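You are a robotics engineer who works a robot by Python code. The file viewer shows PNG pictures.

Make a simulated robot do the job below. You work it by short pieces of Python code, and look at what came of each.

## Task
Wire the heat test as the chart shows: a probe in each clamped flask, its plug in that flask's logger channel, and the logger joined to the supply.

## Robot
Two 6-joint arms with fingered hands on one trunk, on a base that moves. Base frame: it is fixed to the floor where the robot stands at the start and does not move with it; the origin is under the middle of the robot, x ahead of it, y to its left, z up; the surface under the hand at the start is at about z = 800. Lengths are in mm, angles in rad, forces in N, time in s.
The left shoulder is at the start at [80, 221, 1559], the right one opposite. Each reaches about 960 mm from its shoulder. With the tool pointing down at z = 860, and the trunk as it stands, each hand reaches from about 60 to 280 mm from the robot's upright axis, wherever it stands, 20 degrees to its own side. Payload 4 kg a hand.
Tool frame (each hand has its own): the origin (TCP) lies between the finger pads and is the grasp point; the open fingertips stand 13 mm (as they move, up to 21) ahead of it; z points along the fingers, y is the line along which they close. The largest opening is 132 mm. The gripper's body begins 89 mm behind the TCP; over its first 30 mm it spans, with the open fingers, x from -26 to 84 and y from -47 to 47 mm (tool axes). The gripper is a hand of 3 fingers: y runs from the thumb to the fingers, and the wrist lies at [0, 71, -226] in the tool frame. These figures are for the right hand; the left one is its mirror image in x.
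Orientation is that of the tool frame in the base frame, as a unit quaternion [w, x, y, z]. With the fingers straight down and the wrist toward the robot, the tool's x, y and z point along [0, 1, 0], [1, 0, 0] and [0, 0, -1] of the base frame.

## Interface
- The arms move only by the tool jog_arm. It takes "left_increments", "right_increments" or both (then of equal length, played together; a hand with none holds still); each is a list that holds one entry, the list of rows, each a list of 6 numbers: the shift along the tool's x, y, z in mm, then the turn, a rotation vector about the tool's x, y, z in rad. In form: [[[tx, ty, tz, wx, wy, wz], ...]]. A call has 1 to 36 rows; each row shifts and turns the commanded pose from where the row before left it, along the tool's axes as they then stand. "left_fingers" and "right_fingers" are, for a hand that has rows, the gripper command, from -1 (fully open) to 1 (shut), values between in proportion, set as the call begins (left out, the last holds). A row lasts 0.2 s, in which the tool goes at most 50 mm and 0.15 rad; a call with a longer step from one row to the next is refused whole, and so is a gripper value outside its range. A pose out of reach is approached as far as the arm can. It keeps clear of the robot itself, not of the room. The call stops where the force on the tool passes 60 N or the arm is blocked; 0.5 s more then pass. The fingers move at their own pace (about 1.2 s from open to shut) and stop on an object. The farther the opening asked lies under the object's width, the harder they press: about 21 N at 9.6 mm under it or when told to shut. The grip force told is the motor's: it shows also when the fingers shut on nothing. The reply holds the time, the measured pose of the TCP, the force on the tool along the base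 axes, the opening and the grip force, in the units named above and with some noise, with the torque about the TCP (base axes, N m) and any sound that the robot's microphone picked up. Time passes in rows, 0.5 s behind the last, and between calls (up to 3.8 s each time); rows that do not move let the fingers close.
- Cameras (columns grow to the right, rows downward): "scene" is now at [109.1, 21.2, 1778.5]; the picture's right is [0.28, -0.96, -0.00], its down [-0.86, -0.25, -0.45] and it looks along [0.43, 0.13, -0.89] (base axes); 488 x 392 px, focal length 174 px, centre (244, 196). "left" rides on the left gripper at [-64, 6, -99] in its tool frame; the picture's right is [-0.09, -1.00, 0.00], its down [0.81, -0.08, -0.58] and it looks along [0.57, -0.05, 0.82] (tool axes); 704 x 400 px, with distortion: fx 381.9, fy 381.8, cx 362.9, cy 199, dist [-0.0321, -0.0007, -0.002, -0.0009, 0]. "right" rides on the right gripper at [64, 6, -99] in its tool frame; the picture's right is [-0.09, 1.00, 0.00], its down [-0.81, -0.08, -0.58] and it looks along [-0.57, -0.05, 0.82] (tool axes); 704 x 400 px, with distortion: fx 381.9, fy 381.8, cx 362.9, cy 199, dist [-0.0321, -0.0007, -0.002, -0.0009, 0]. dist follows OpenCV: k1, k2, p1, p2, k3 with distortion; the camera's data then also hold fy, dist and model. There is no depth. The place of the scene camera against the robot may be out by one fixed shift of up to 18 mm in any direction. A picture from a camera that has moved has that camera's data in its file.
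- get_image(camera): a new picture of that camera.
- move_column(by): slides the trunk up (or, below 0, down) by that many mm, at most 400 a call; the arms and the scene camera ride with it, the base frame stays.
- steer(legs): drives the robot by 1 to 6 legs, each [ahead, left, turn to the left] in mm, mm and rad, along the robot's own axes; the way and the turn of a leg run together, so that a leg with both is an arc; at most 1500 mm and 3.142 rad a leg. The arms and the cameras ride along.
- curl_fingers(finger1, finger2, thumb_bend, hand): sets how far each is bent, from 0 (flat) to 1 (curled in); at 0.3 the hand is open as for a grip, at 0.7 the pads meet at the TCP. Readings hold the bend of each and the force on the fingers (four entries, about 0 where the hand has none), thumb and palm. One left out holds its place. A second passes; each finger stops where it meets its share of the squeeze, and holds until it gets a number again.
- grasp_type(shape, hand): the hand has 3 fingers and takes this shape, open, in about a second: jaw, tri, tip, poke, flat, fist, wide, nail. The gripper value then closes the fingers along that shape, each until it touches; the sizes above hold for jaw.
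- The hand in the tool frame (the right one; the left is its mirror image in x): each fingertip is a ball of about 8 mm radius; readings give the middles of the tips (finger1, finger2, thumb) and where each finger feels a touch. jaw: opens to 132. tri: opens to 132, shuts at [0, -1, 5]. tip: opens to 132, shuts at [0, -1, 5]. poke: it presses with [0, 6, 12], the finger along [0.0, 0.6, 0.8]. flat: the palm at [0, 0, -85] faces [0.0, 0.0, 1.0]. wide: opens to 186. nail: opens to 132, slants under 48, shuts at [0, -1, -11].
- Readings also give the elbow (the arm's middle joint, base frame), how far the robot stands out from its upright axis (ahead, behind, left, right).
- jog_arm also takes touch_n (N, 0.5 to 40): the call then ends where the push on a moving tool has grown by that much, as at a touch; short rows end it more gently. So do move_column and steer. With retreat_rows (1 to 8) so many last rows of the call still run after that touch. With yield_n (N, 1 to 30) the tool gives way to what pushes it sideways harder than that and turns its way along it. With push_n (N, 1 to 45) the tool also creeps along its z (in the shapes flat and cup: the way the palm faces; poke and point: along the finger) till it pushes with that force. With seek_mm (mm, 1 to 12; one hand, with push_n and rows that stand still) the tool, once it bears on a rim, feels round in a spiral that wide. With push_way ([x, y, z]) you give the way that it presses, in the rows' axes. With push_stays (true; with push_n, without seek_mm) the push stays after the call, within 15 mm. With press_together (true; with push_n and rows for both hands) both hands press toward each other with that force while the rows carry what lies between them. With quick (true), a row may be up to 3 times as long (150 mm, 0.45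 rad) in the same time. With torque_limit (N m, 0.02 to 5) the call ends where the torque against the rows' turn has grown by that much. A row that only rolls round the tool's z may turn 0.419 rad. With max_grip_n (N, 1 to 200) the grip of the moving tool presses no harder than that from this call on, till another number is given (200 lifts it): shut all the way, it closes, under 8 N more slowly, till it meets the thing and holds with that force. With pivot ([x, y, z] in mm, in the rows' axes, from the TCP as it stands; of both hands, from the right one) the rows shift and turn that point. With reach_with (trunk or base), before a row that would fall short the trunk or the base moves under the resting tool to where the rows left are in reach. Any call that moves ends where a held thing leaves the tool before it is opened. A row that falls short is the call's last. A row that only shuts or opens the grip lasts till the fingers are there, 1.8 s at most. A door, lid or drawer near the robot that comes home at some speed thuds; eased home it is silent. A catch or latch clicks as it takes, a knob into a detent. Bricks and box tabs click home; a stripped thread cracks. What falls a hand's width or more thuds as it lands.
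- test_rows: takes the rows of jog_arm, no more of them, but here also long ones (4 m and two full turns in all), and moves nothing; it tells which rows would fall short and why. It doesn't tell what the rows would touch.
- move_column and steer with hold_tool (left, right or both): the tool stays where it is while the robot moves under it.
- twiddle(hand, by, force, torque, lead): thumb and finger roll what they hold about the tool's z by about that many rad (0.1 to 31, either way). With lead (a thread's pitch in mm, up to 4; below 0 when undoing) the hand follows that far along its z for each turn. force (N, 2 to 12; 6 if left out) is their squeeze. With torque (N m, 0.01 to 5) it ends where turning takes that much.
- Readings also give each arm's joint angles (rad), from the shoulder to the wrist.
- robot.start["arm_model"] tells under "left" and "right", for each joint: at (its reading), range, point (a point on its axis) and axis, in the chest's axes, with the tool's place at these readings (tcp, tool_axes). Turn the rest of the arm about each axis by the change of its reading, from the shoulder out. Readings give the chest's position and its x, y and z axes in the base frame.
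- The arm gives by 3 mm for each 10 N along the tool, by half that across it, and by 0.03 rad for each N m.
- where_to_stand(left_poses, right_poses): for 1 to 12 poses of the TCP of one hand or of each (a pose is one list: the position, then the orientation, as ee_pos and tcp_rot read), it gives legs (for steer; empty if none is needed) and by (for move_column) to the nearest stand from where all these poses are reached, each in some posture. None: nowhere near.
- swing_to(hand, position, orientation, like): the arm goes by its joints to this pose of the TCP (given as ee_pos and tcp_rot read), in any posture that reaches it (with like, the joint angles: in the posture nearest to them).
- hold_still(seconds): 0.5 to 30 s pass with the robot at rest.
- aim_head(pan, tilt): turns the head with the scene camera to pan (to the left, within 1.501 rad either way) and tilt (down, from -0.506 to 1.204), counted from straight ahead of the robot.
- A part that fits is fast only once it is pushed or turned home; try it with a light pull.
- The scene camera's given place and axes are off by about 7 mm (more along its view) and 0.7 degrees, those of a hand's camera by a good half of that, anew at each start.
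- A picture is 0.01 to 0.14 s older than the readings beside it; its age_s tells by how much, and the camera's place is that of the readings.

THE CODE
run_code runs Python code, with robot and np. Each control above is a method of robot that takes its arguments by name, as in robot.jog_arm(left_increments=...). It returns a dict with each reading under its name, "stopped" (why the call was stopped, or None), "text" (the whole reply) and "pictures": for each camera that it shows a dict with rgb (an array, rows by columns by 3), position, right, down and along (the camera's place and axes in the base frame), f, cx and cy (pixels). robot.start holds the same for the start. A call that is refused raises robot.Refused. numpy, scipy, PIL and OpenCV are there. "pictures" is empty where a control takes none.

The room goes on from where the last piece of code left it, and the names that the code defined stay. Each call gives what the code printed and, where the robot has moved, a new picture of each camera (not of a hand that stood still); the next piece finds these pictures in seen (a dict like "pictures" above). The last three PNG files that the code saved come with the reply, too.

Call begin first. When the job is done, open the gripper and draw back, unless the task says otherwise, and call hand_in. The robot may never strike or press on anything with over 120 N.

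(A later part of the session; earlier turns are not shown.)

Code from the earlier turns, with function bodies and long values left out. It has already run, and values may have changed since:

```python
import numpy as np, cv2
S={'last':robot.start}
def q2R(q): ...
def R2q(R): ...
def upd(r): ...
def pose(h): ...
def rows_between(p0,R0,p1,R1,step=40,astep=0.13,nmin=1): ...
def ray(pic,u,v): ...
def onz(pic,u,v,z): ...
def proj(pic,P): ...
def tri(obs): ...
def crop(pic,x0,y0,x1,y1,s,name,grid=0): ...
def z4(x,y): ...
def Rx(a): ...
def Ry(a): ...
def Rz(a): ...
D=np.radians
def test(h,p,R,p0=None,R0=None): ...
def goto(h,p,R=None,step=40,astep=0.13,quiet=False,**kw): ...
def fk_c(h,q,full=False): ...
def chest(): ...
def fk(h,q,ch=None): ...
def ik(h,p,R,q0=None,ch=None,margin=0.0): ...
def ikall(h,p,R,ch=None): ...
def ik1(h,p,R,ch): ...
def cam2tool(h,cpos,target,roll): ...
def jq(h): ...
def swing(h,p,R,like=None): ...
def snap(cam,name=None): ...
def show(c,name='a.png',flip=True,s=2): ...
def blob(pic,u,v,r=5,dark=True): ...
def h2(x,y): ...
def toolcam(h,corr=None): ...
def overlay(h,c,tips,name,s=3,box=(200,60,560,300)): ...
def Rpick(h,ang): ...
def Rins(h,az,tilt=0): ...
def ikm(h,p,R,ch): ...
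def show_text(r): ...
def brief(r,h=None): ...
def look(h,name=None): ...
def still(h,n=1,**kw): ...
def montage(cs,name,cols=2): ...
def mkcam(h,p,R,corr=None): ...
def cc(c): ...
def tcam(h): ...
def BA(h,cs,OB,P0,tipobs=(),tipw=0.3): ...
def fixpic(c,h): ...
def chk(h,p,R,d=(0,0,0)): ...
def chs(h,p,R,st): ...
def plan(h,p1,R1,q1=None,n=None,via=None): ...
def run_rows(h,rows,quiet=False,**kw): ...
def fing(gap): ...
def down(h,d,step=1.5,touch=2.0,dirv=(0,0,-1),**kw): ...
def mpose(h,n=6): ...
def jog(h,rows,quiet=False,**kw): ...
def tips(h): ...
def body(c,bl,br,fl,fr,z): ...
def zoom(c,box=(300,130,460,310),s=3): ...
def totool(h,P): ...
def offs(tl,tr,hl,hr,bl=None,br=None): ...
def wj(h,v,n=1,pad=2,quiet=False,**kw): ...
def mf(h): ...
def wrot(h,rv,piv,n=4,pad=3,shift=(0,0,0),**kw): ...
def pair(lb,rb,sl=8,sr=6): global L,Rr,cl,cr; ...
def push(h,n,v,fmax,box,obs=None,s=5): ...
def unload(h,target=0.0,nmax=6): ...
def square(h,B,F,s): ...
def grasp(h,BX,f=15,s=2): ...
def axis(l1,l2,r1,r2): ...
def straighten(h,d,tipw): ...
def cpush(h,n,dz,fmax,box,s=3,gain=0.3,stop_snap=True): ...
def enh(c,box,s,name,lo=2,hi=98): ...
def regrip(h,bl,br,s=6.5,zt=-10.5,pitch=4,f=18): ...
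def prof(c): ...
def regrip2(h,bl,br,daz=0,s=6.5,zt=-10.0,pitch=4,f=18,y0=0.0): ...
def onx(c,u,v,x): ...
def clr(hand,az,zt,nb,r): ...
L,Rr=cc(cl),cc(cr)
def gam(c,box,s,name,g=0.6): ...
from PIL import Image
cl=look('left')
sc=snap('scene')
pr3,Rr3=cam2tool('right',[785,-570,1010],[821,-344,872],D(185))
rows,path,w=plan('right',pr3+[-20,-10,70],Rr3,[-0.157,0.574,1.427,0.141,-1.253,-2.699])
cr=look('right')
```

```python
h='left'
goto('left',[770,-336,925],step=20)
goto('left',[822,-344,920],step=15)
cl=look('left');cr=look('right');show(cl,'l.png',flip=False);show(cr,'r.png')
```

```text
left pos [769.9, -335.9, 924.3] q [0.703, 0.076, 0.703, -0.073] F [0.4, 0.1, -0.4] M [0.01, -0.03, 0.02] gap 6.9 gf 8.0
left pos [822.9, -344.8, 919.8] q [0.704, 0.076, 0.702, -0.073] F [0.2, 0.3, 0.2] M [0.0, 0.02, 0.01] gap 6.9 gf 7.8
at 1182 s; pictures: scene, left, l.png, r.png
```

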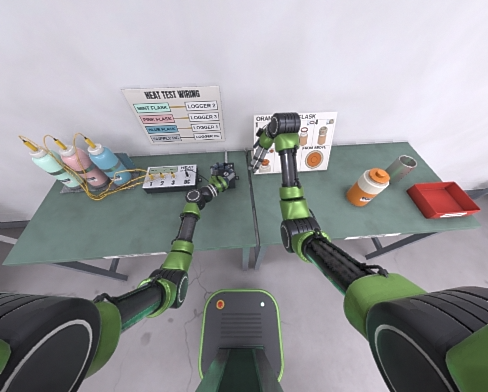

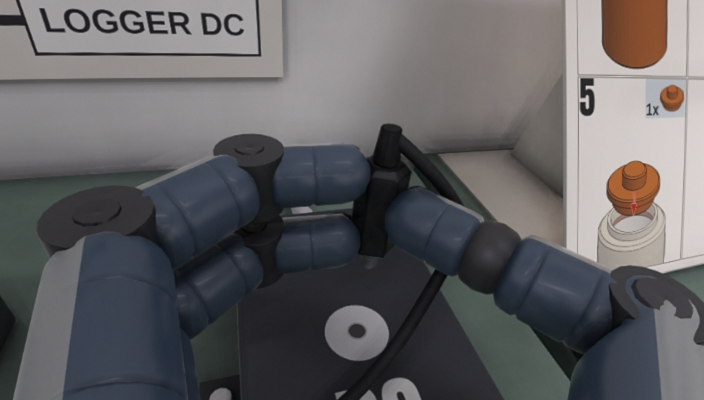

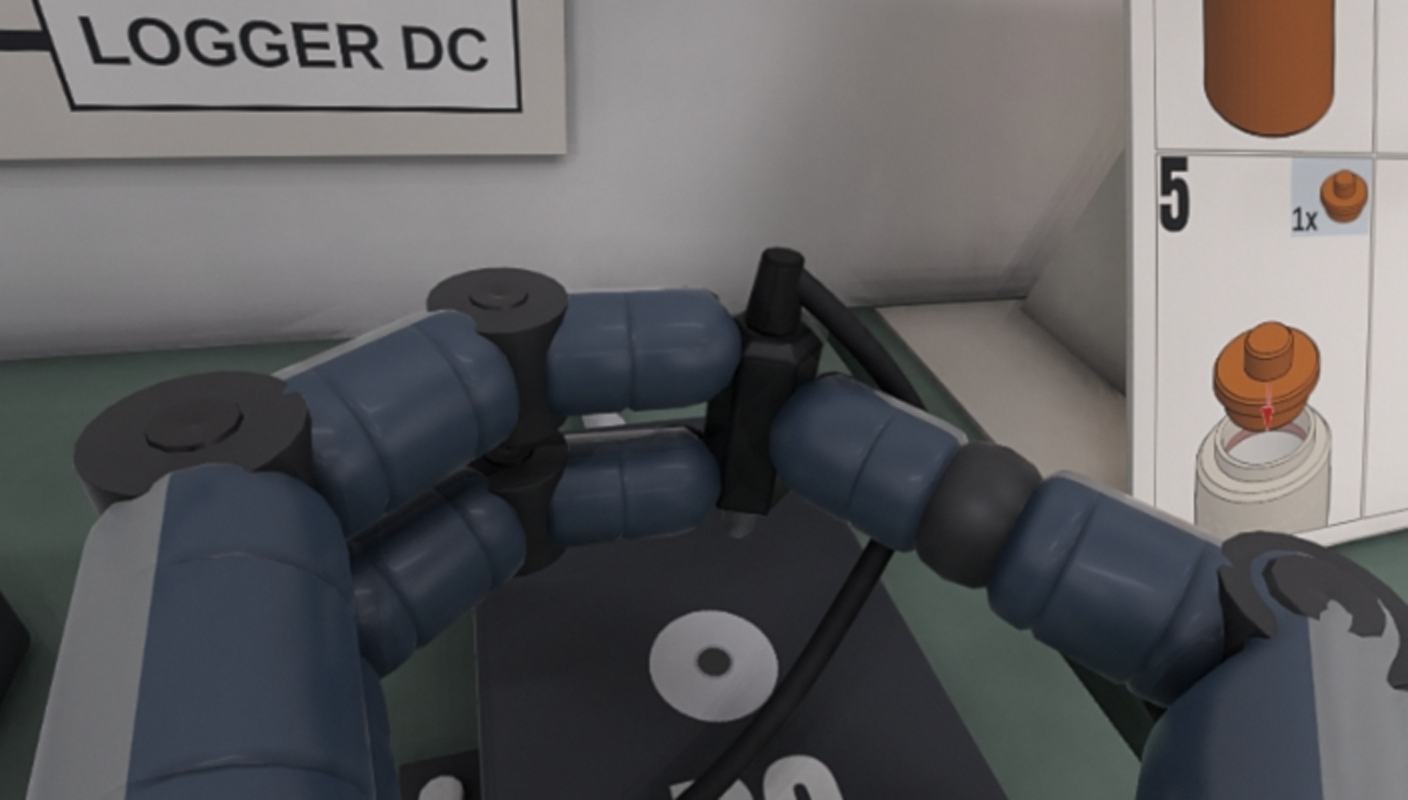

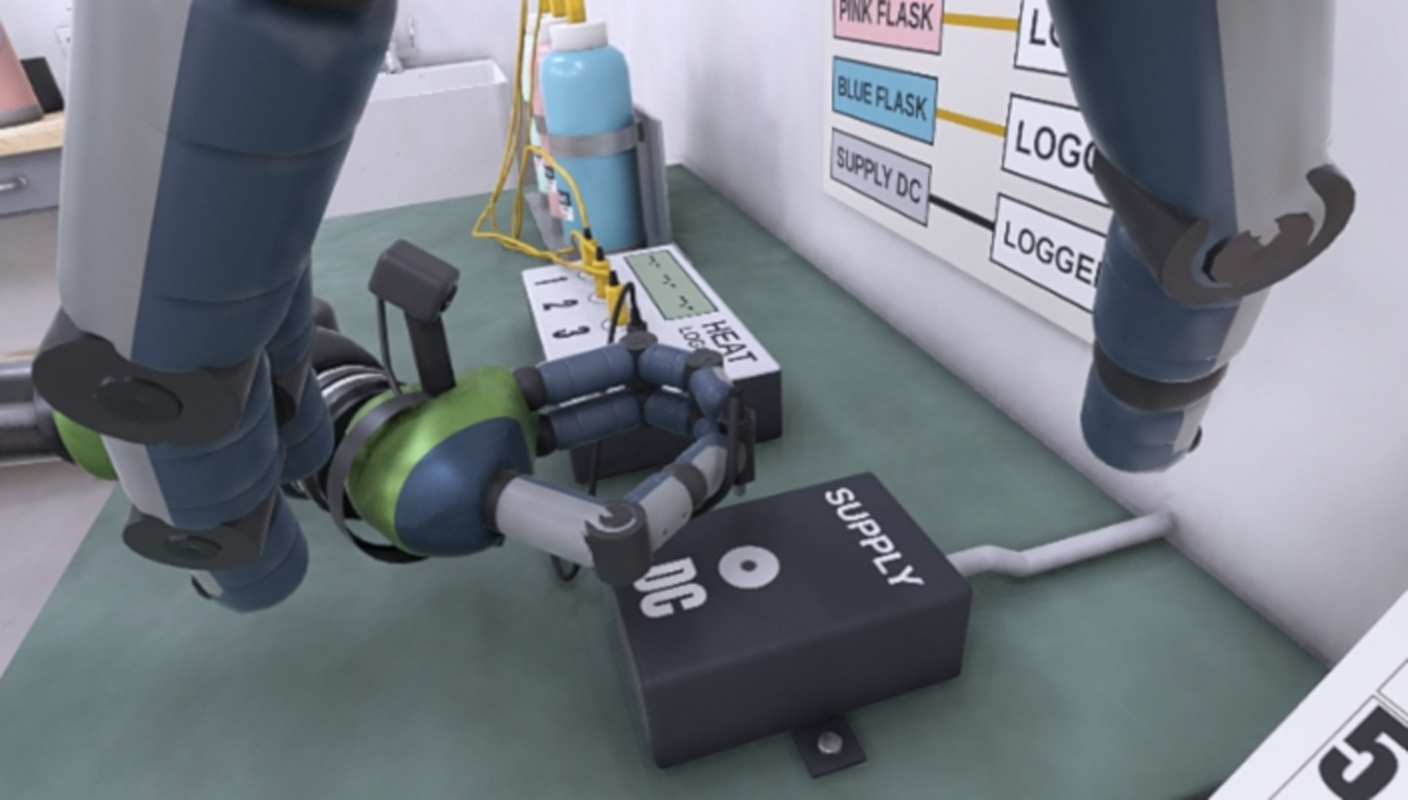

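```python
goto('right',pr3,Rr3,step=20)
goto('left',[822.5,-344.8,905],step=8)
pair((310,110,450,330),(300,120,420,260),5,7)
show(cr,'a.png')
```

```text
right pos [799.6, -475.2, 946.2] q [0.143, -0.646, 0.734, 0.153] F [1.2, 0.7, 0.0] M [0.0, -0.04, -0.02] gap 131.9 gf 0.0
left pos [820.8, -343.2, 906.0] q [0.703, 0.076, 0.703, -0.073] F [0.3, 0.1, -0.9] M [-0.03, -0.02, 0.01] gap 6.9 gf 7.9
at 1184 s; pictures: scene, right, left, l.png, r.png, a.png
```

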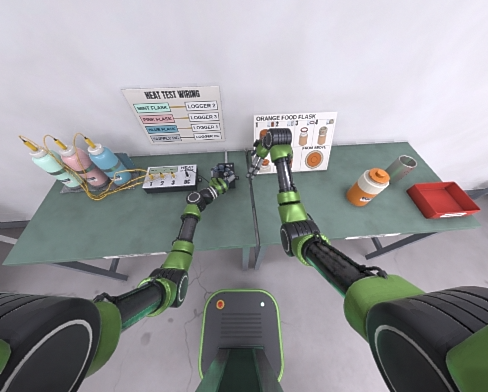

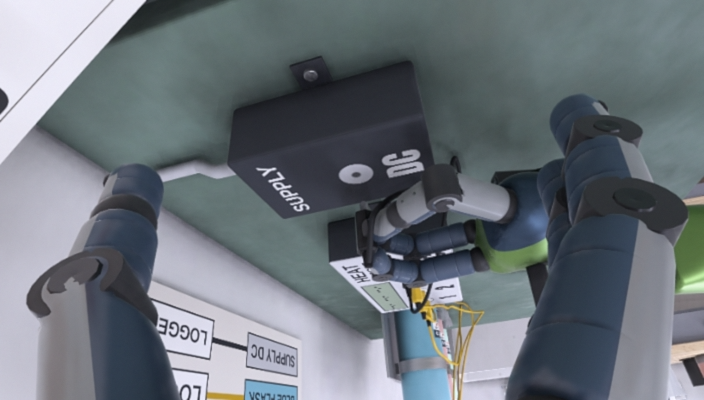

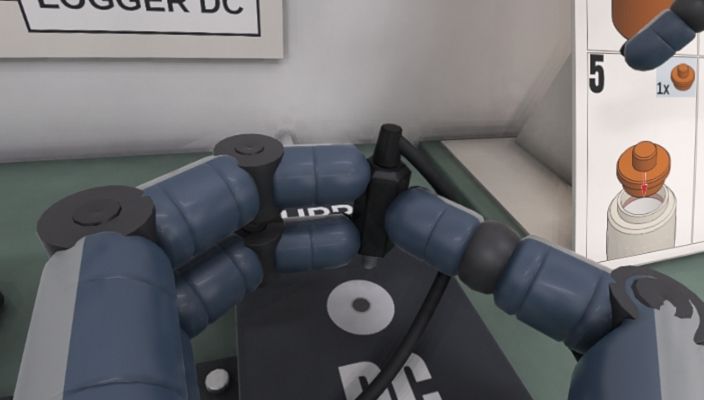

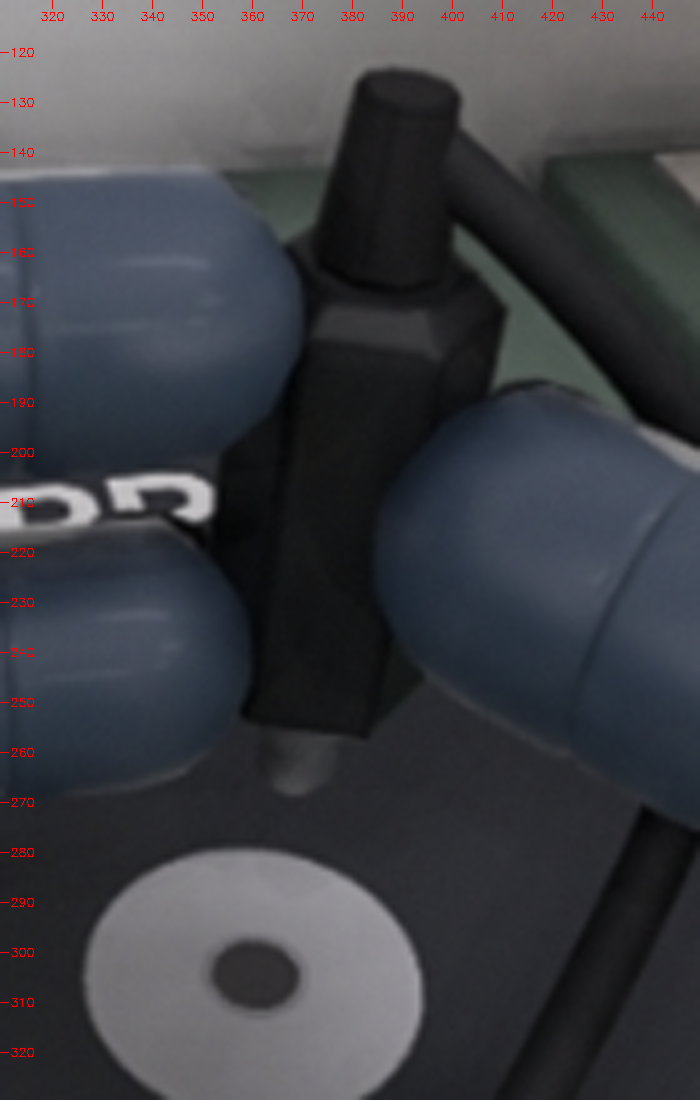

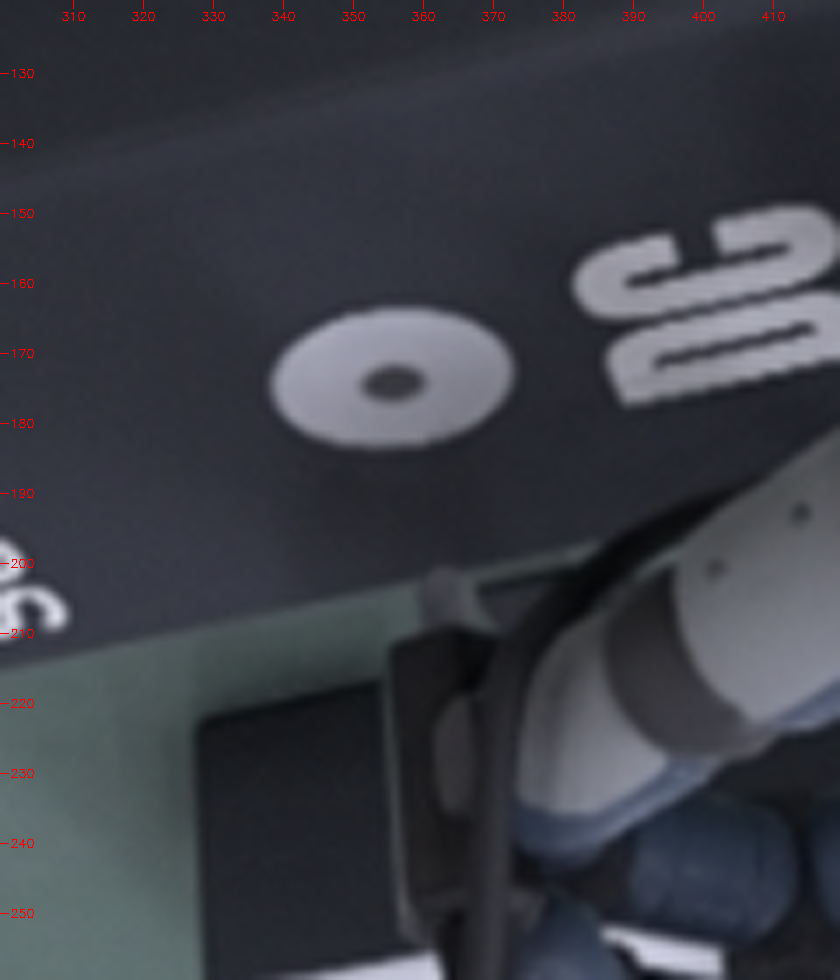

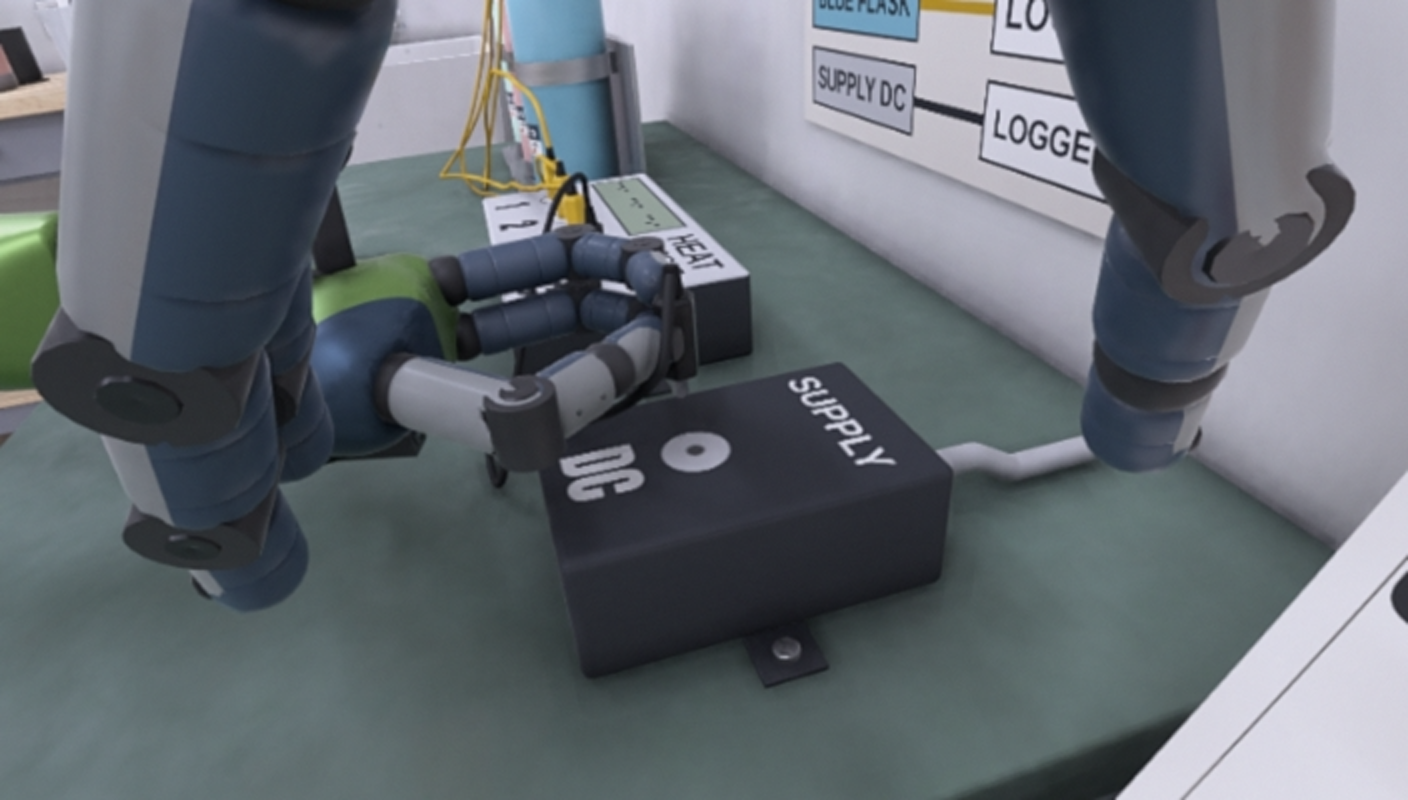

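```python
gam(cr,(335,160,405,280),9,'r.png',0.55);gam(cl,(335,115,425,320),6,'l.png',0.55)
```

```text
at 1184 s; pictures: r.png, l.png
```

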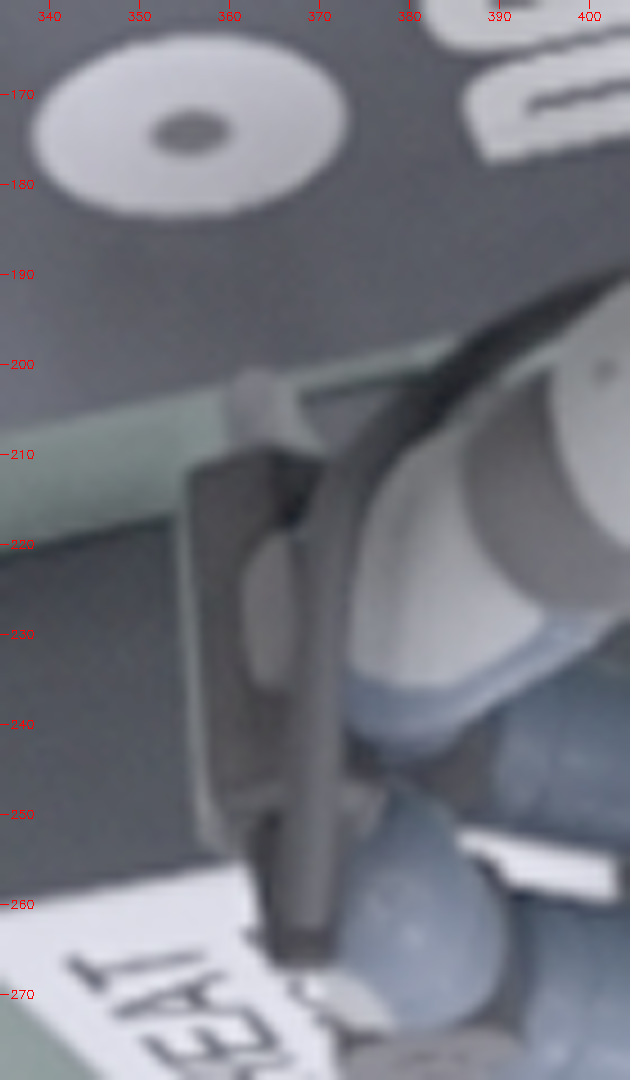

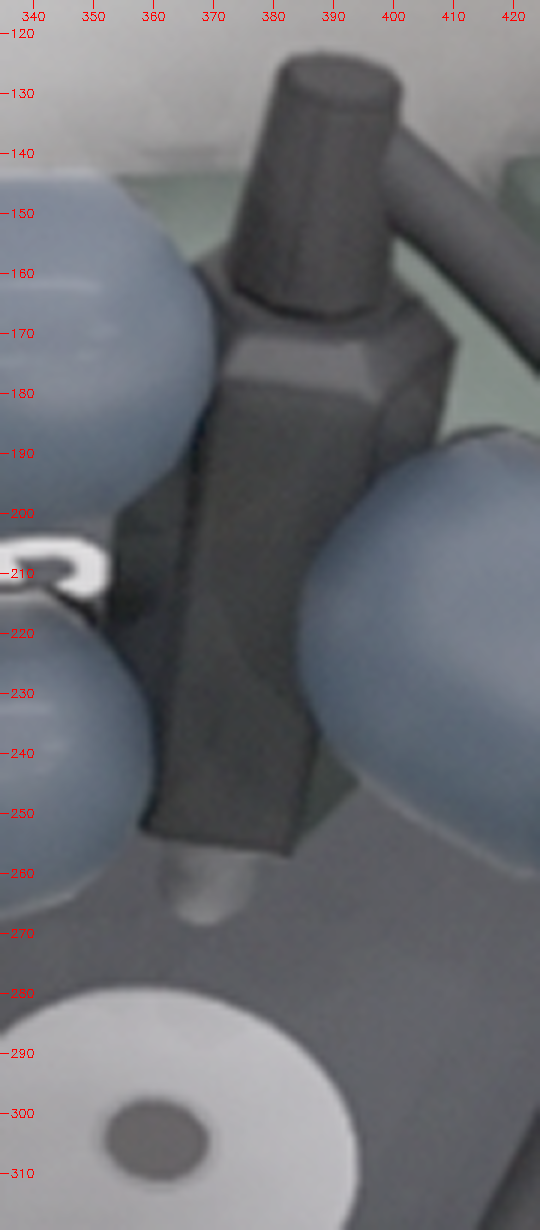

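```python
o=offs((368.6,261.2),(363.0,204.4),(360.5,304.5),(355.6,174.3),(391,128),(368.2,264.8))
p,R=cl['p'],cl['R']
t,_=tri([(L,368.6,261.2),(Rr,363.0,204.4)]);b,_=tri([(L,391,128),(Rr,368.2,264.8)])
print(R.T@(t-p),R.T@(b-p)); tips('left')
```

```text
tip [ 817.6 -345.1  880.5] [1.8, 1.8] hole [ 820.8 -345.3  854.6] [1.7, 1.7] hole-tip [  3.2  -0.2 -25.9]
axis [-0.019  0.045 -0.999] [0.7, 0.7] len 46.3
[24.485  0.14  -3.849] [-21.715  -1.606  -2.397]
tips [[-11.8, 10.8, -11.2], [11.4, 11.1, -10.2], [-0.4, -10.8, -13.3]] ff [4.3, 3.4, 0.0, 0.0, 6.8, 0.1] gap 6.9 gf 7.9 ['left_touch: [[-9.8, 5.5, -3.9], [12.0, 5.8, -5.2], [-0.1, -6.0, -9.7]]']
at 1184 s; pictures: none, as the robot has not moved
```

```python
tipT=np.array([24.5,0.1,-3.8]);d=np.array([-0.019,0.045,-0.999])
wrot('left',np.cross(d,[0,0,-1.]),tipT,n=5,shift=[3.2,-0.2,-18]);print(pose('left')[0],mf('left'),jq('left'))
pair((335,115,425,320),(335,155,405,265),6,9)
gam(cr,(335,155,405,265),9,'r.png',0.6);gam(cl,(335,115,425,320),6,'l.png',0.6)
```

```text
[ 823.6 -342.2  889. ] [-0.04 -0.04 -0.44] [-0.061  0.199  0.     1.196  1.784 -0.871 -0.262]
at 1186 s; pictures: scene, left, r.png, l.png
```

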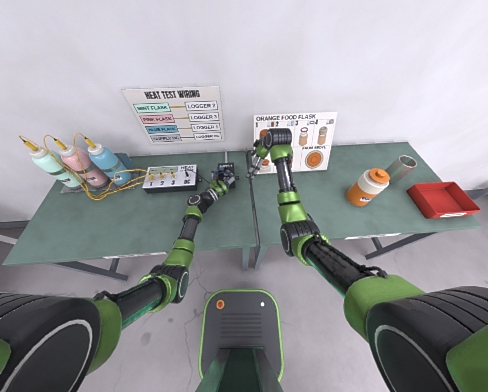

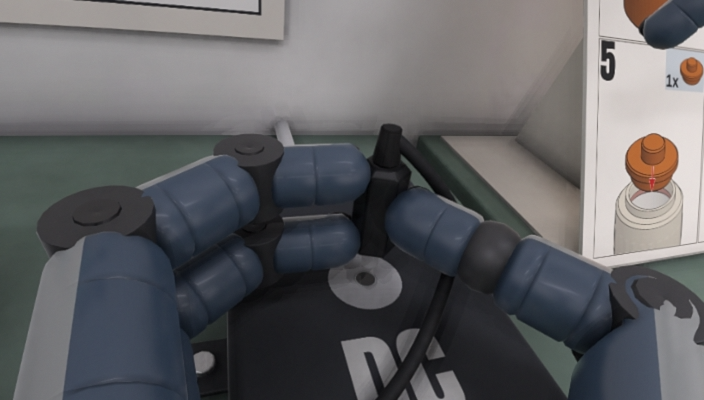

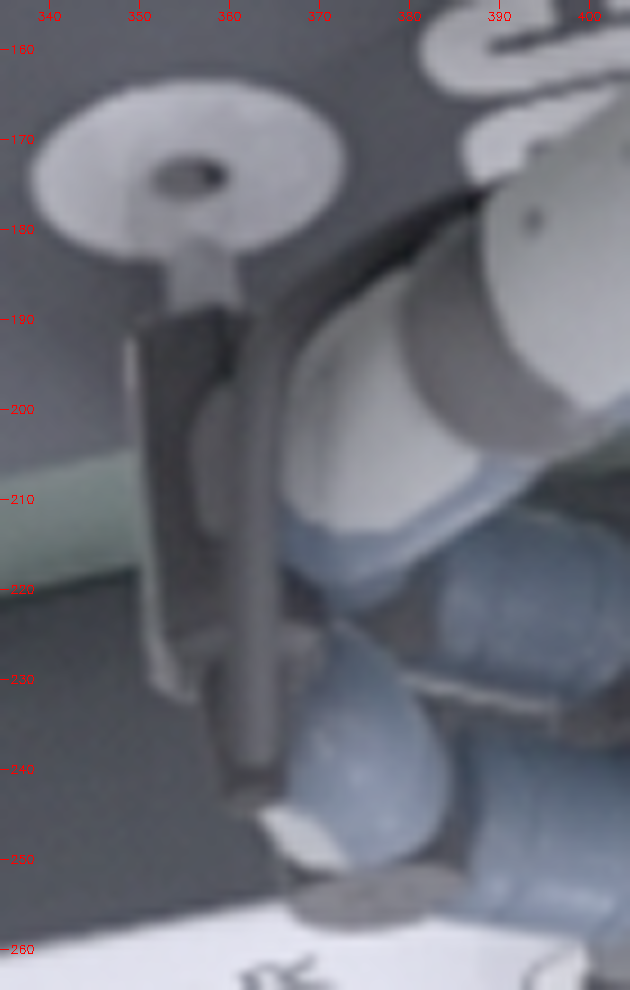

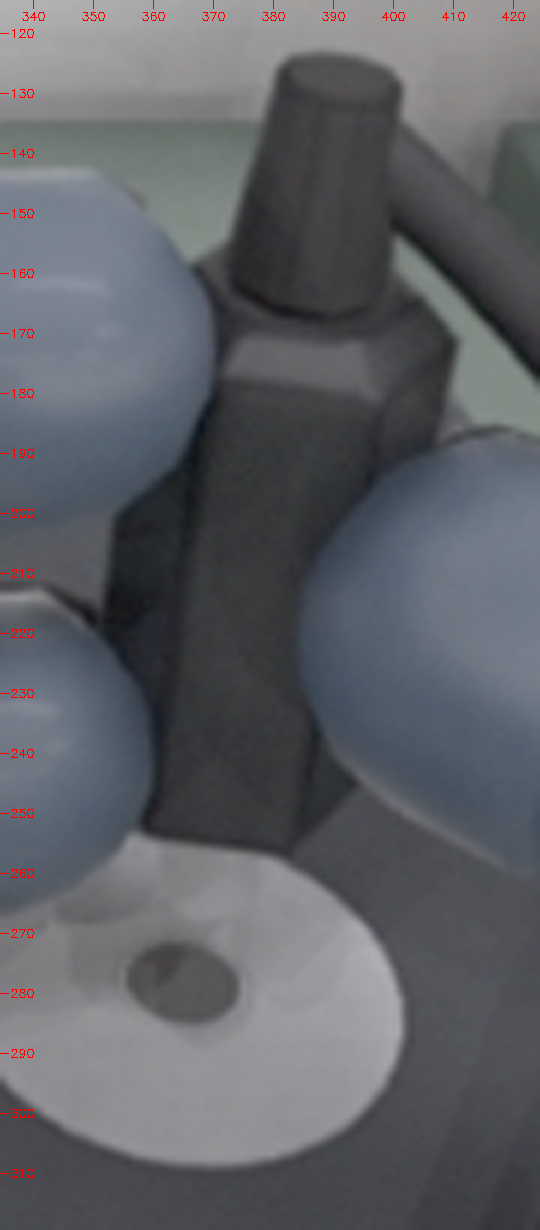

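```python
o=offs((368.6,261.2),(356.7,184.0),(365,278.3),(355.5,174.3),(391,128),(362.5,242.8))
```

```text
tip [ 820.  -346.4  863.3] [2.3, 2.3] hole [ 820.3 -346.4  855. ] [2.2, 2.2] hole-tip [ 0.3  0.  -8.3]
axis [-0.009  0.    -1.   ] [1.6, 1.6] len 46.5
at 1186 s; pictures: none, as the robot has not moved
```

```python
wj('left',[0.3,0,-3],2,pad=1)
down('left',11,step=0.7,touch=2.5)
still('left',3);print(pose('left')[0],mf('left'));tips('left')
cl=look('left');cr=look('right');L,Rr=cc(cl),cc(cr)
gam(cr,(330,155,410,255),9,'r.png',0.6);gam(cl,(315,115,445,320),5,'l.png',0.6)
```

```text
left pos [824.7, -342.8, 885.0] q [0.71, 0.06, 0.696, -0.089] F [0.2, -0.1, 0.6] M [0.0, 0.0, -0.01] gap 6.9 gf 7.5
left pos [825.2, -343.0, 878.9] q [0.71, 0.06, 0.696, -0.089] F [0.6, -0.8, 0.4] M [-0.03, 0.01, -0.04] gap 6.8 gf 8.5
STOPPED stopped in row 10 (left hand): the force on the tool changed by as much as was asked; the commanded pose now lies on the row's line, as far along as the tool got
stopped in row 10 (left hand): the force on the tool changed by as much as was asked; the commanded pose now lies on the row's line, as far along as the tool got
[ 825.2 -343.   879.1] [-0.05 -0.06 -0.41]
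tips [[-11.8, 10.8, -11.2], [11.4, 11.1, -10.2], [-0.4, -10.8, -13.3]] ff [3.4, 3.2, 0.0, 0.0, 6.1, 0.0] gap 7.0 gf 8.3 ['left_touch: [[-11.2, 5.3, -5.6], [14.6, 6.3, -4.5], [0.1, -4.5, -9.1]]']
at 1190 s; pictures: scene, left, r.png, l.png
```

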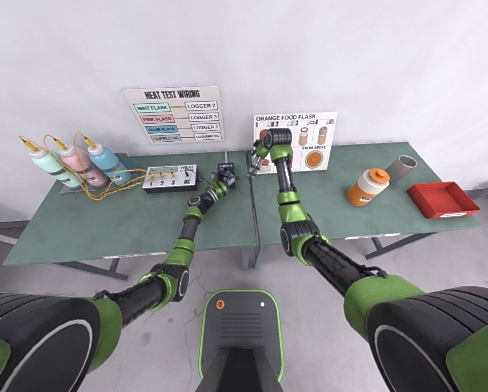

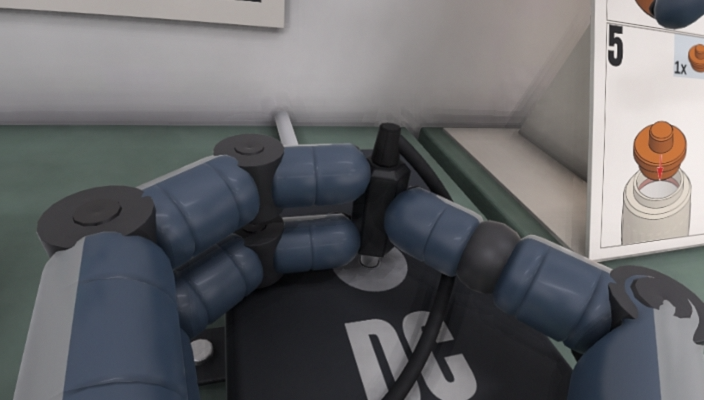

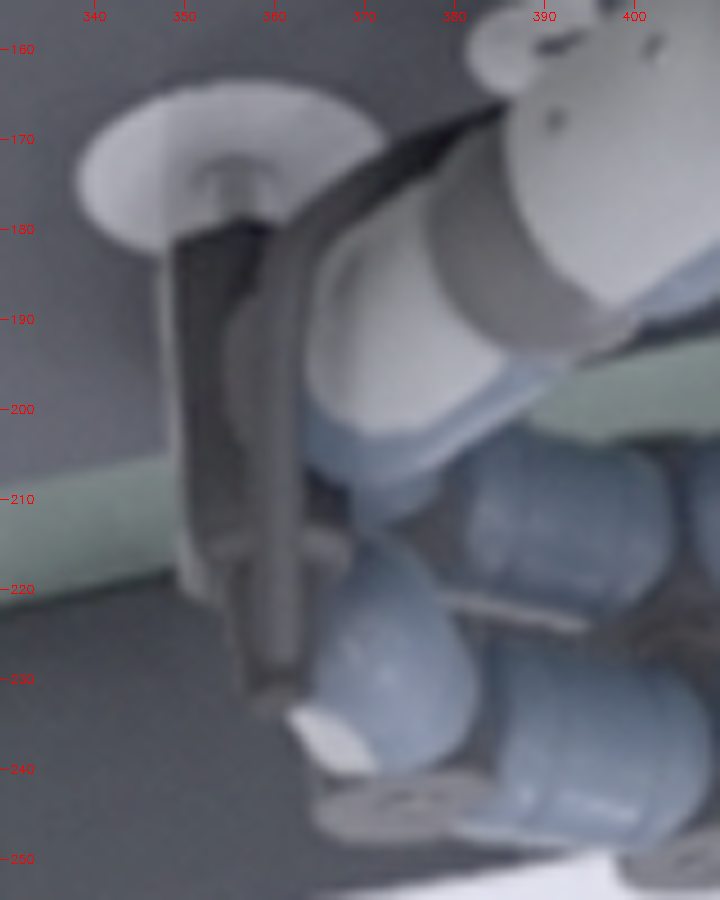

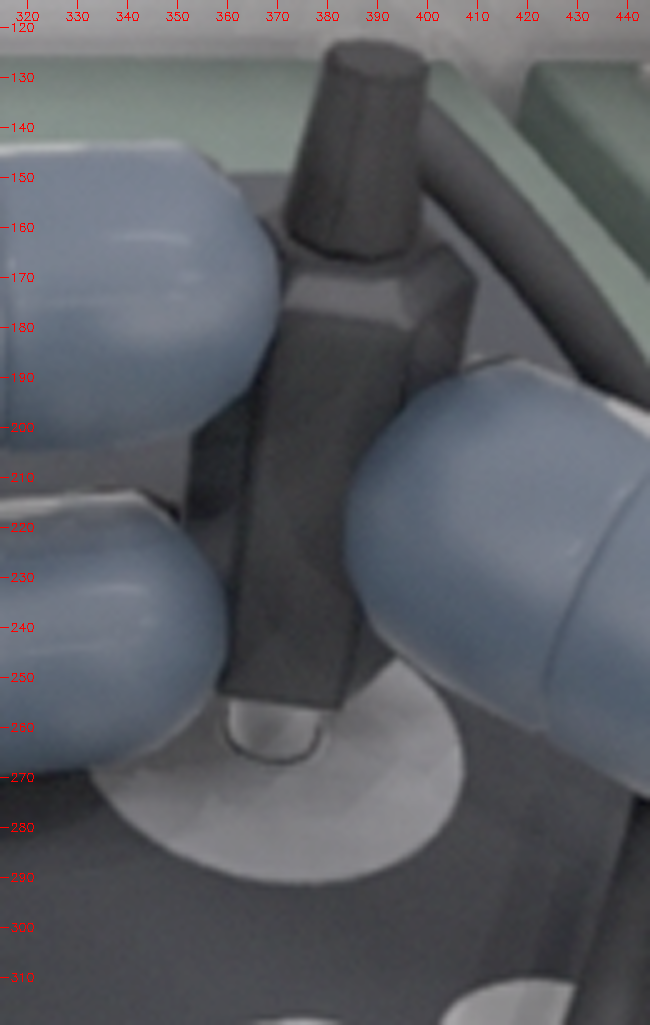

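```python
r=upd(robot.jog_arm(left_increments=[[[0]*6]*4],left_fingers=1.0,max_grip_n=13));brief(r,'left');tips('left')
cpush('left',4,1.2,7,(330,155,410,255),s=4)
cl=look('left');gam(cl,(315,115,445,320),5,'l.png',0.6)
```

```text
left pos [825.4, -343.0, 879.3] q [0.71, 0.06, 0.696, -0.089] F [-0.1, 0.2, -0.6] M [-0.03, 0.0, 0.01] gap 6.4 gf 13.1
tips [[-11.9, 11.2, -10.4], [11.4, 11.1, -10.2], [-0.4, -9.1, -13.9]] ff [5.7, 5.2, 0.1, 0.1, 10.0, 0.0] gap 6.4 gf 13.1 ['left_touch: [[-11.3, 6.1, -4.2], [13.0, 5.7, -5.2], [-1.7, -6.2, -9.0]]']
[825.5, -343.0, 879.2] [ 0.2  -0.43  1.73] [0.01, 0.03, 0.0] [6.0, 5.1, 0.0, 0.0, 10.5, 0.0] None
[825.4, -343.2, 878.5] [-0.15  0.91  3.3 ] [0.02, 0.0, 0.0] [6.0, 6.2, 0.0, 0.1, 10.2, 0.1] None
[827.2, -343.7, 878.5] [-0.08  0.36  4.49] [0.03, 0.04, 0.03] [6.4, 5.3, 0.0, 0.0, 10.6, 0.1] None
[825.5, -343.4, 877.0] [0.08 0.16 5.85] [-0.01, 0.05, 0.02] [6.2, 6.0, 0.1, 0.1, 10.7, 0.1] None
tips [[-11.9, 11.2, -10.4], [11.4, 11.1, -10.2], [-0.4, -9.1, -13.9]] ff [6.2, 6.0, 0.1, 0.1, 10.7, 0.1] gap 6.3 gf 12.6 ['left_touch: [[-11.8, 6.8, -5.9], [12.6, 6.0, -4.8], [0.5, -5.9, -9.2]]']
at 1195 s; pictures: scene, a.png, l.png
```

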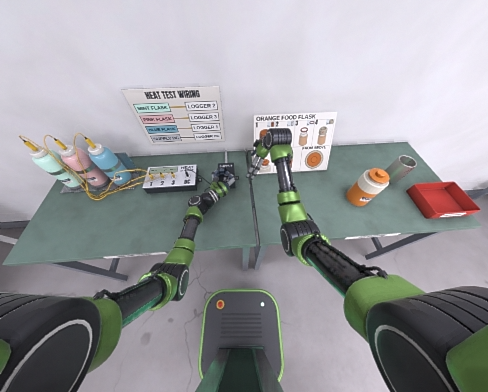

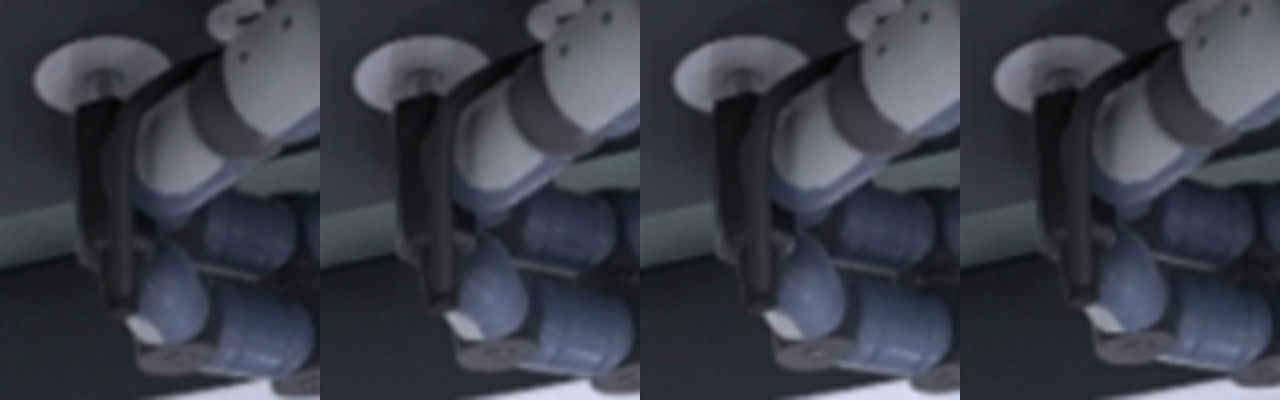

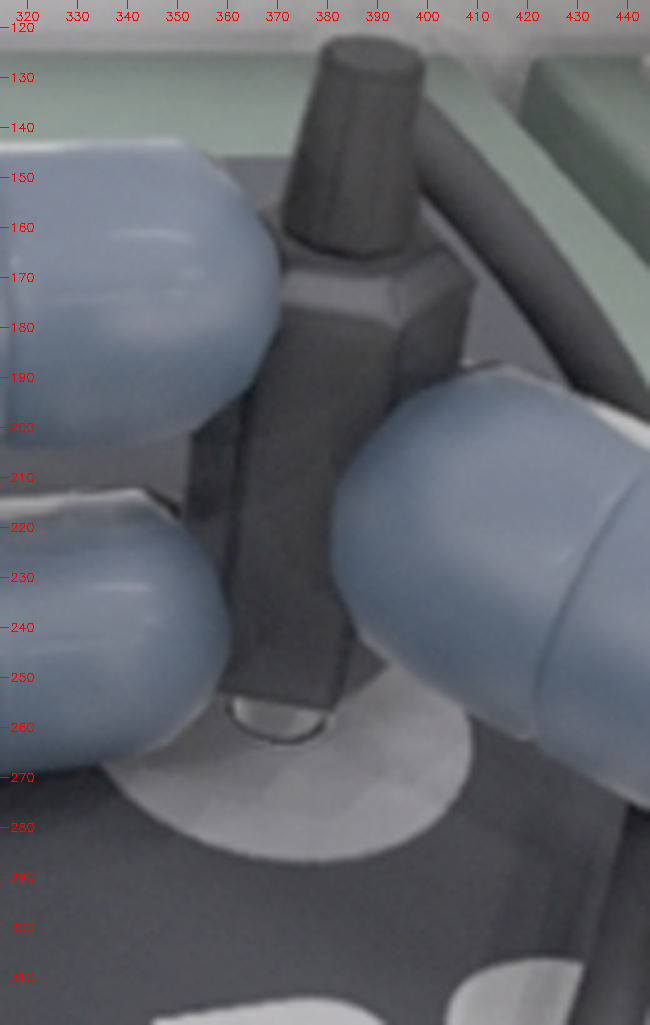

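```python
print(pose('left')[1])
cpush('left',3,1.2,10,(330,155,410,255),s=4)
cl=look('left');gam(cl,(315,115,445,320),5,'l.png',0.6)
```

```text
[[ 0.021  0.209  0.978]
 [-0.042  0.977 -0.208]
 [-0.999 -0.037  0.029]]
[825.8, -343.5, 876.8] [-0.81  0.29  6.43] [0.03, 0.08, 0.01] [6.4, 5.5, 0.0, 0.0, 11.0, 0.0] None
[825.6, -343.5, 876.5] [-0.15  0.63  8.  ] [0.04, 0.06, 0.03] [6.2, 6.4, 0.0, 0.0, 10.8, 0.0] None
[825.2, -344.5, 877.3] [-0.05  0.56  9.66] [0.08, 0.06, 0.0] [6.1, 7.5, 0.1, 0.0, 10.7, 0.1] None
tips [[-11.9, 11.2, -10.4], [11.4, 11.1, -10.2], [-0.4, -9.1, -13.9]] ff [6.1, 7.5, 0.1, 0.0, 10.7, 0.1] gap 6.3 gf 12.9 ['left_touch: [[-11.8, 6.8, -4.7], [12.7, 5.7, -5.4], [0.3, -6.6, -8.0]]']
at 1199 s; pictures: scene, a.png, l.png
```

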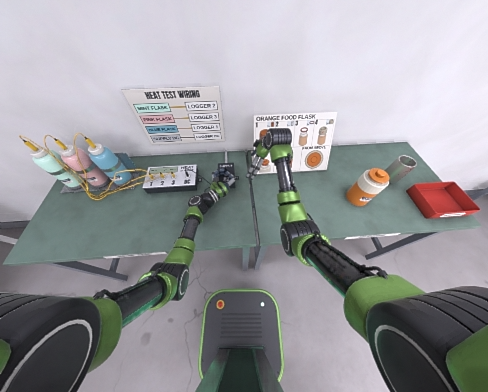

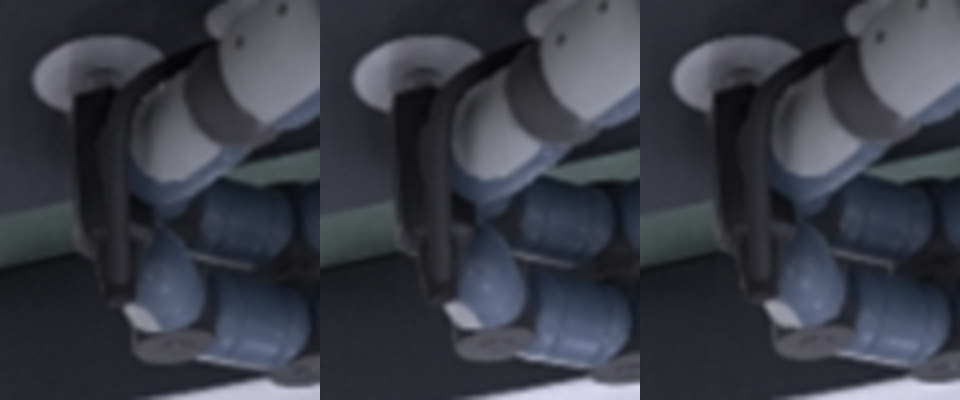

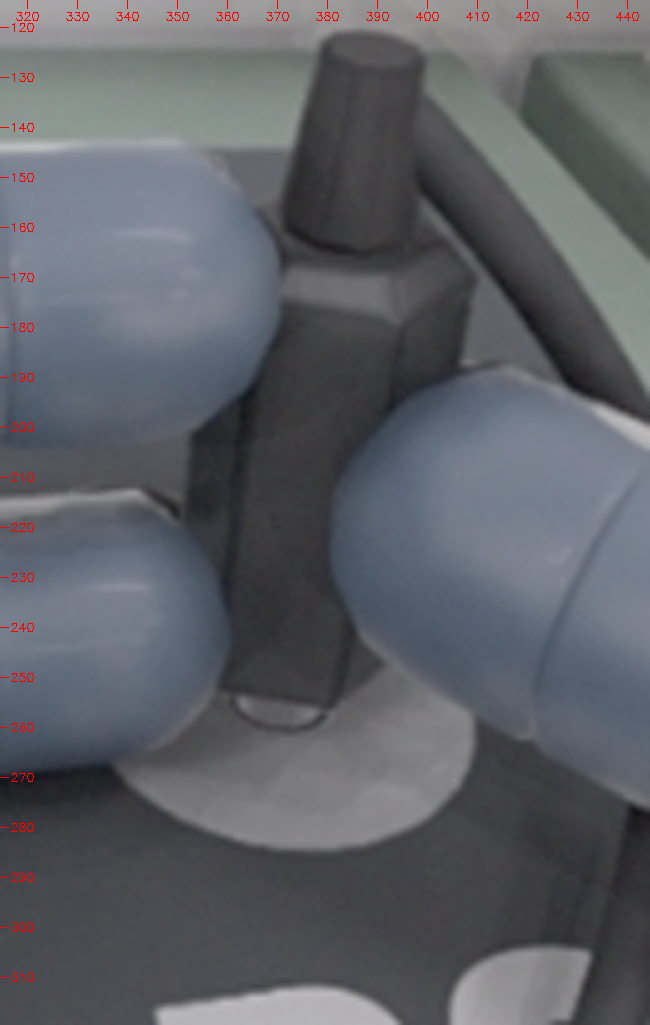

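```python
unload('left',5)
print(S['last']['left_moment'])
pair((315,115,445,320),(330,155,410,255),5,9)
gam(cr,(330,155,410,255),9,'r.png',0.6);gam(cl,(315,115,445,320),5,'l.png',0.6)
r=upd(robot.grasp_type(shape='poke',hand='right'));tips('right');print(r['text'])
c=look('right');show(c,'a.png')
for j in robot.start['arm_model']['right']['joints'] if 'joints' in robot.start['arm_model']['right'] else []: print(j)
```

```text
[825.2, -344.5, 877.3] [0.26 0.28 5.23]
[0.03, 0.05, 0.0]
tips [[12.1, 13.1, -20.8], [-11.7, 13.8, -19.0], [-0.5, 26.0, -12.3]] ff [0.1, 0.0, 0.0, 0.0, 0.0, 0.1] gap 0.0 gf 0.0 []
time_s: 1201.2
left_ee_pos: [825.2, -344.5, 877.3]
left_tcp_rot: [0.711, 0.06, 0.695, -0.087]
left_ft_force: [1.4, -0.4, 5.8]
left_moment: [0.07, 0.03, -0.01]
left_finger_gap: 6.3
left_gripper_force: 12.7
left_shape: nail
left_bend: [0.73, 0.73, 0.56]
left_finger forces: [6.0, 7.4, 0.1, 0.0, 10.7, 0.0]
left_fingertips: [[-11.9, 11.2, -10.4], [11.4, 11.1, -10.2], [-0.4, -9.1, -13.9]]
left_touch: [[-11.8, 5.7, -4.2], [14.5, 6.8, -5.3], [-0.2, -5.8, -8.9]]
left_joint angles: [-0.059, 0.213, 0.0, 1.138, 1.815, -0.881, -0.316]
left_elbow: [291.8, -210.4, 982.6]
right_ee_pos: [799.6, -475.1, 946.5]
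right_tcp_rot: [0.143, -0.646, 0.734, 0.152]
right_ft_force: [0.0, -0.6, 0.4]
right_moment: [0.01, 0.0, 0.01]
right_finger_gap: 0.0
right_gripper_force: 0.0
right_shape: poke
right_bend: [0.75, 0.75, 0.73]
right_finger forces: [0.1, 0.0, 0.0, 0.0, 0.0, 0.1]
right_fingertips: [[12.1, 13.1, -20.8], [-11.7, 13.8, -19.0], [-0.5, 26.0, -12.3]]
right_joint angles: [-0.154, 0.56, 0.0, 1.461, 0.143, -1.271, -2.698]
right_elbow: [403.6, -605.0, 1041.7]
trunk travel left (down, up): [-592.0, 248.0]
robot x, y, heading: [99.2, -418.5, 0.003]
stands out: [752.0, 290.0, 297.0, 303.0]
chest position: [98.9, -420.3, 1339.6]
chest axes: [[1.0, -0.0026, -0.0025], [0.0026, 1.0, -0.0001], [0.0025, 0.0001, 1.0]]
head pan, tilt: [0.0, 1.002]
at 1201 s; pictures: scene, right, r.png, l.png, a.png
```

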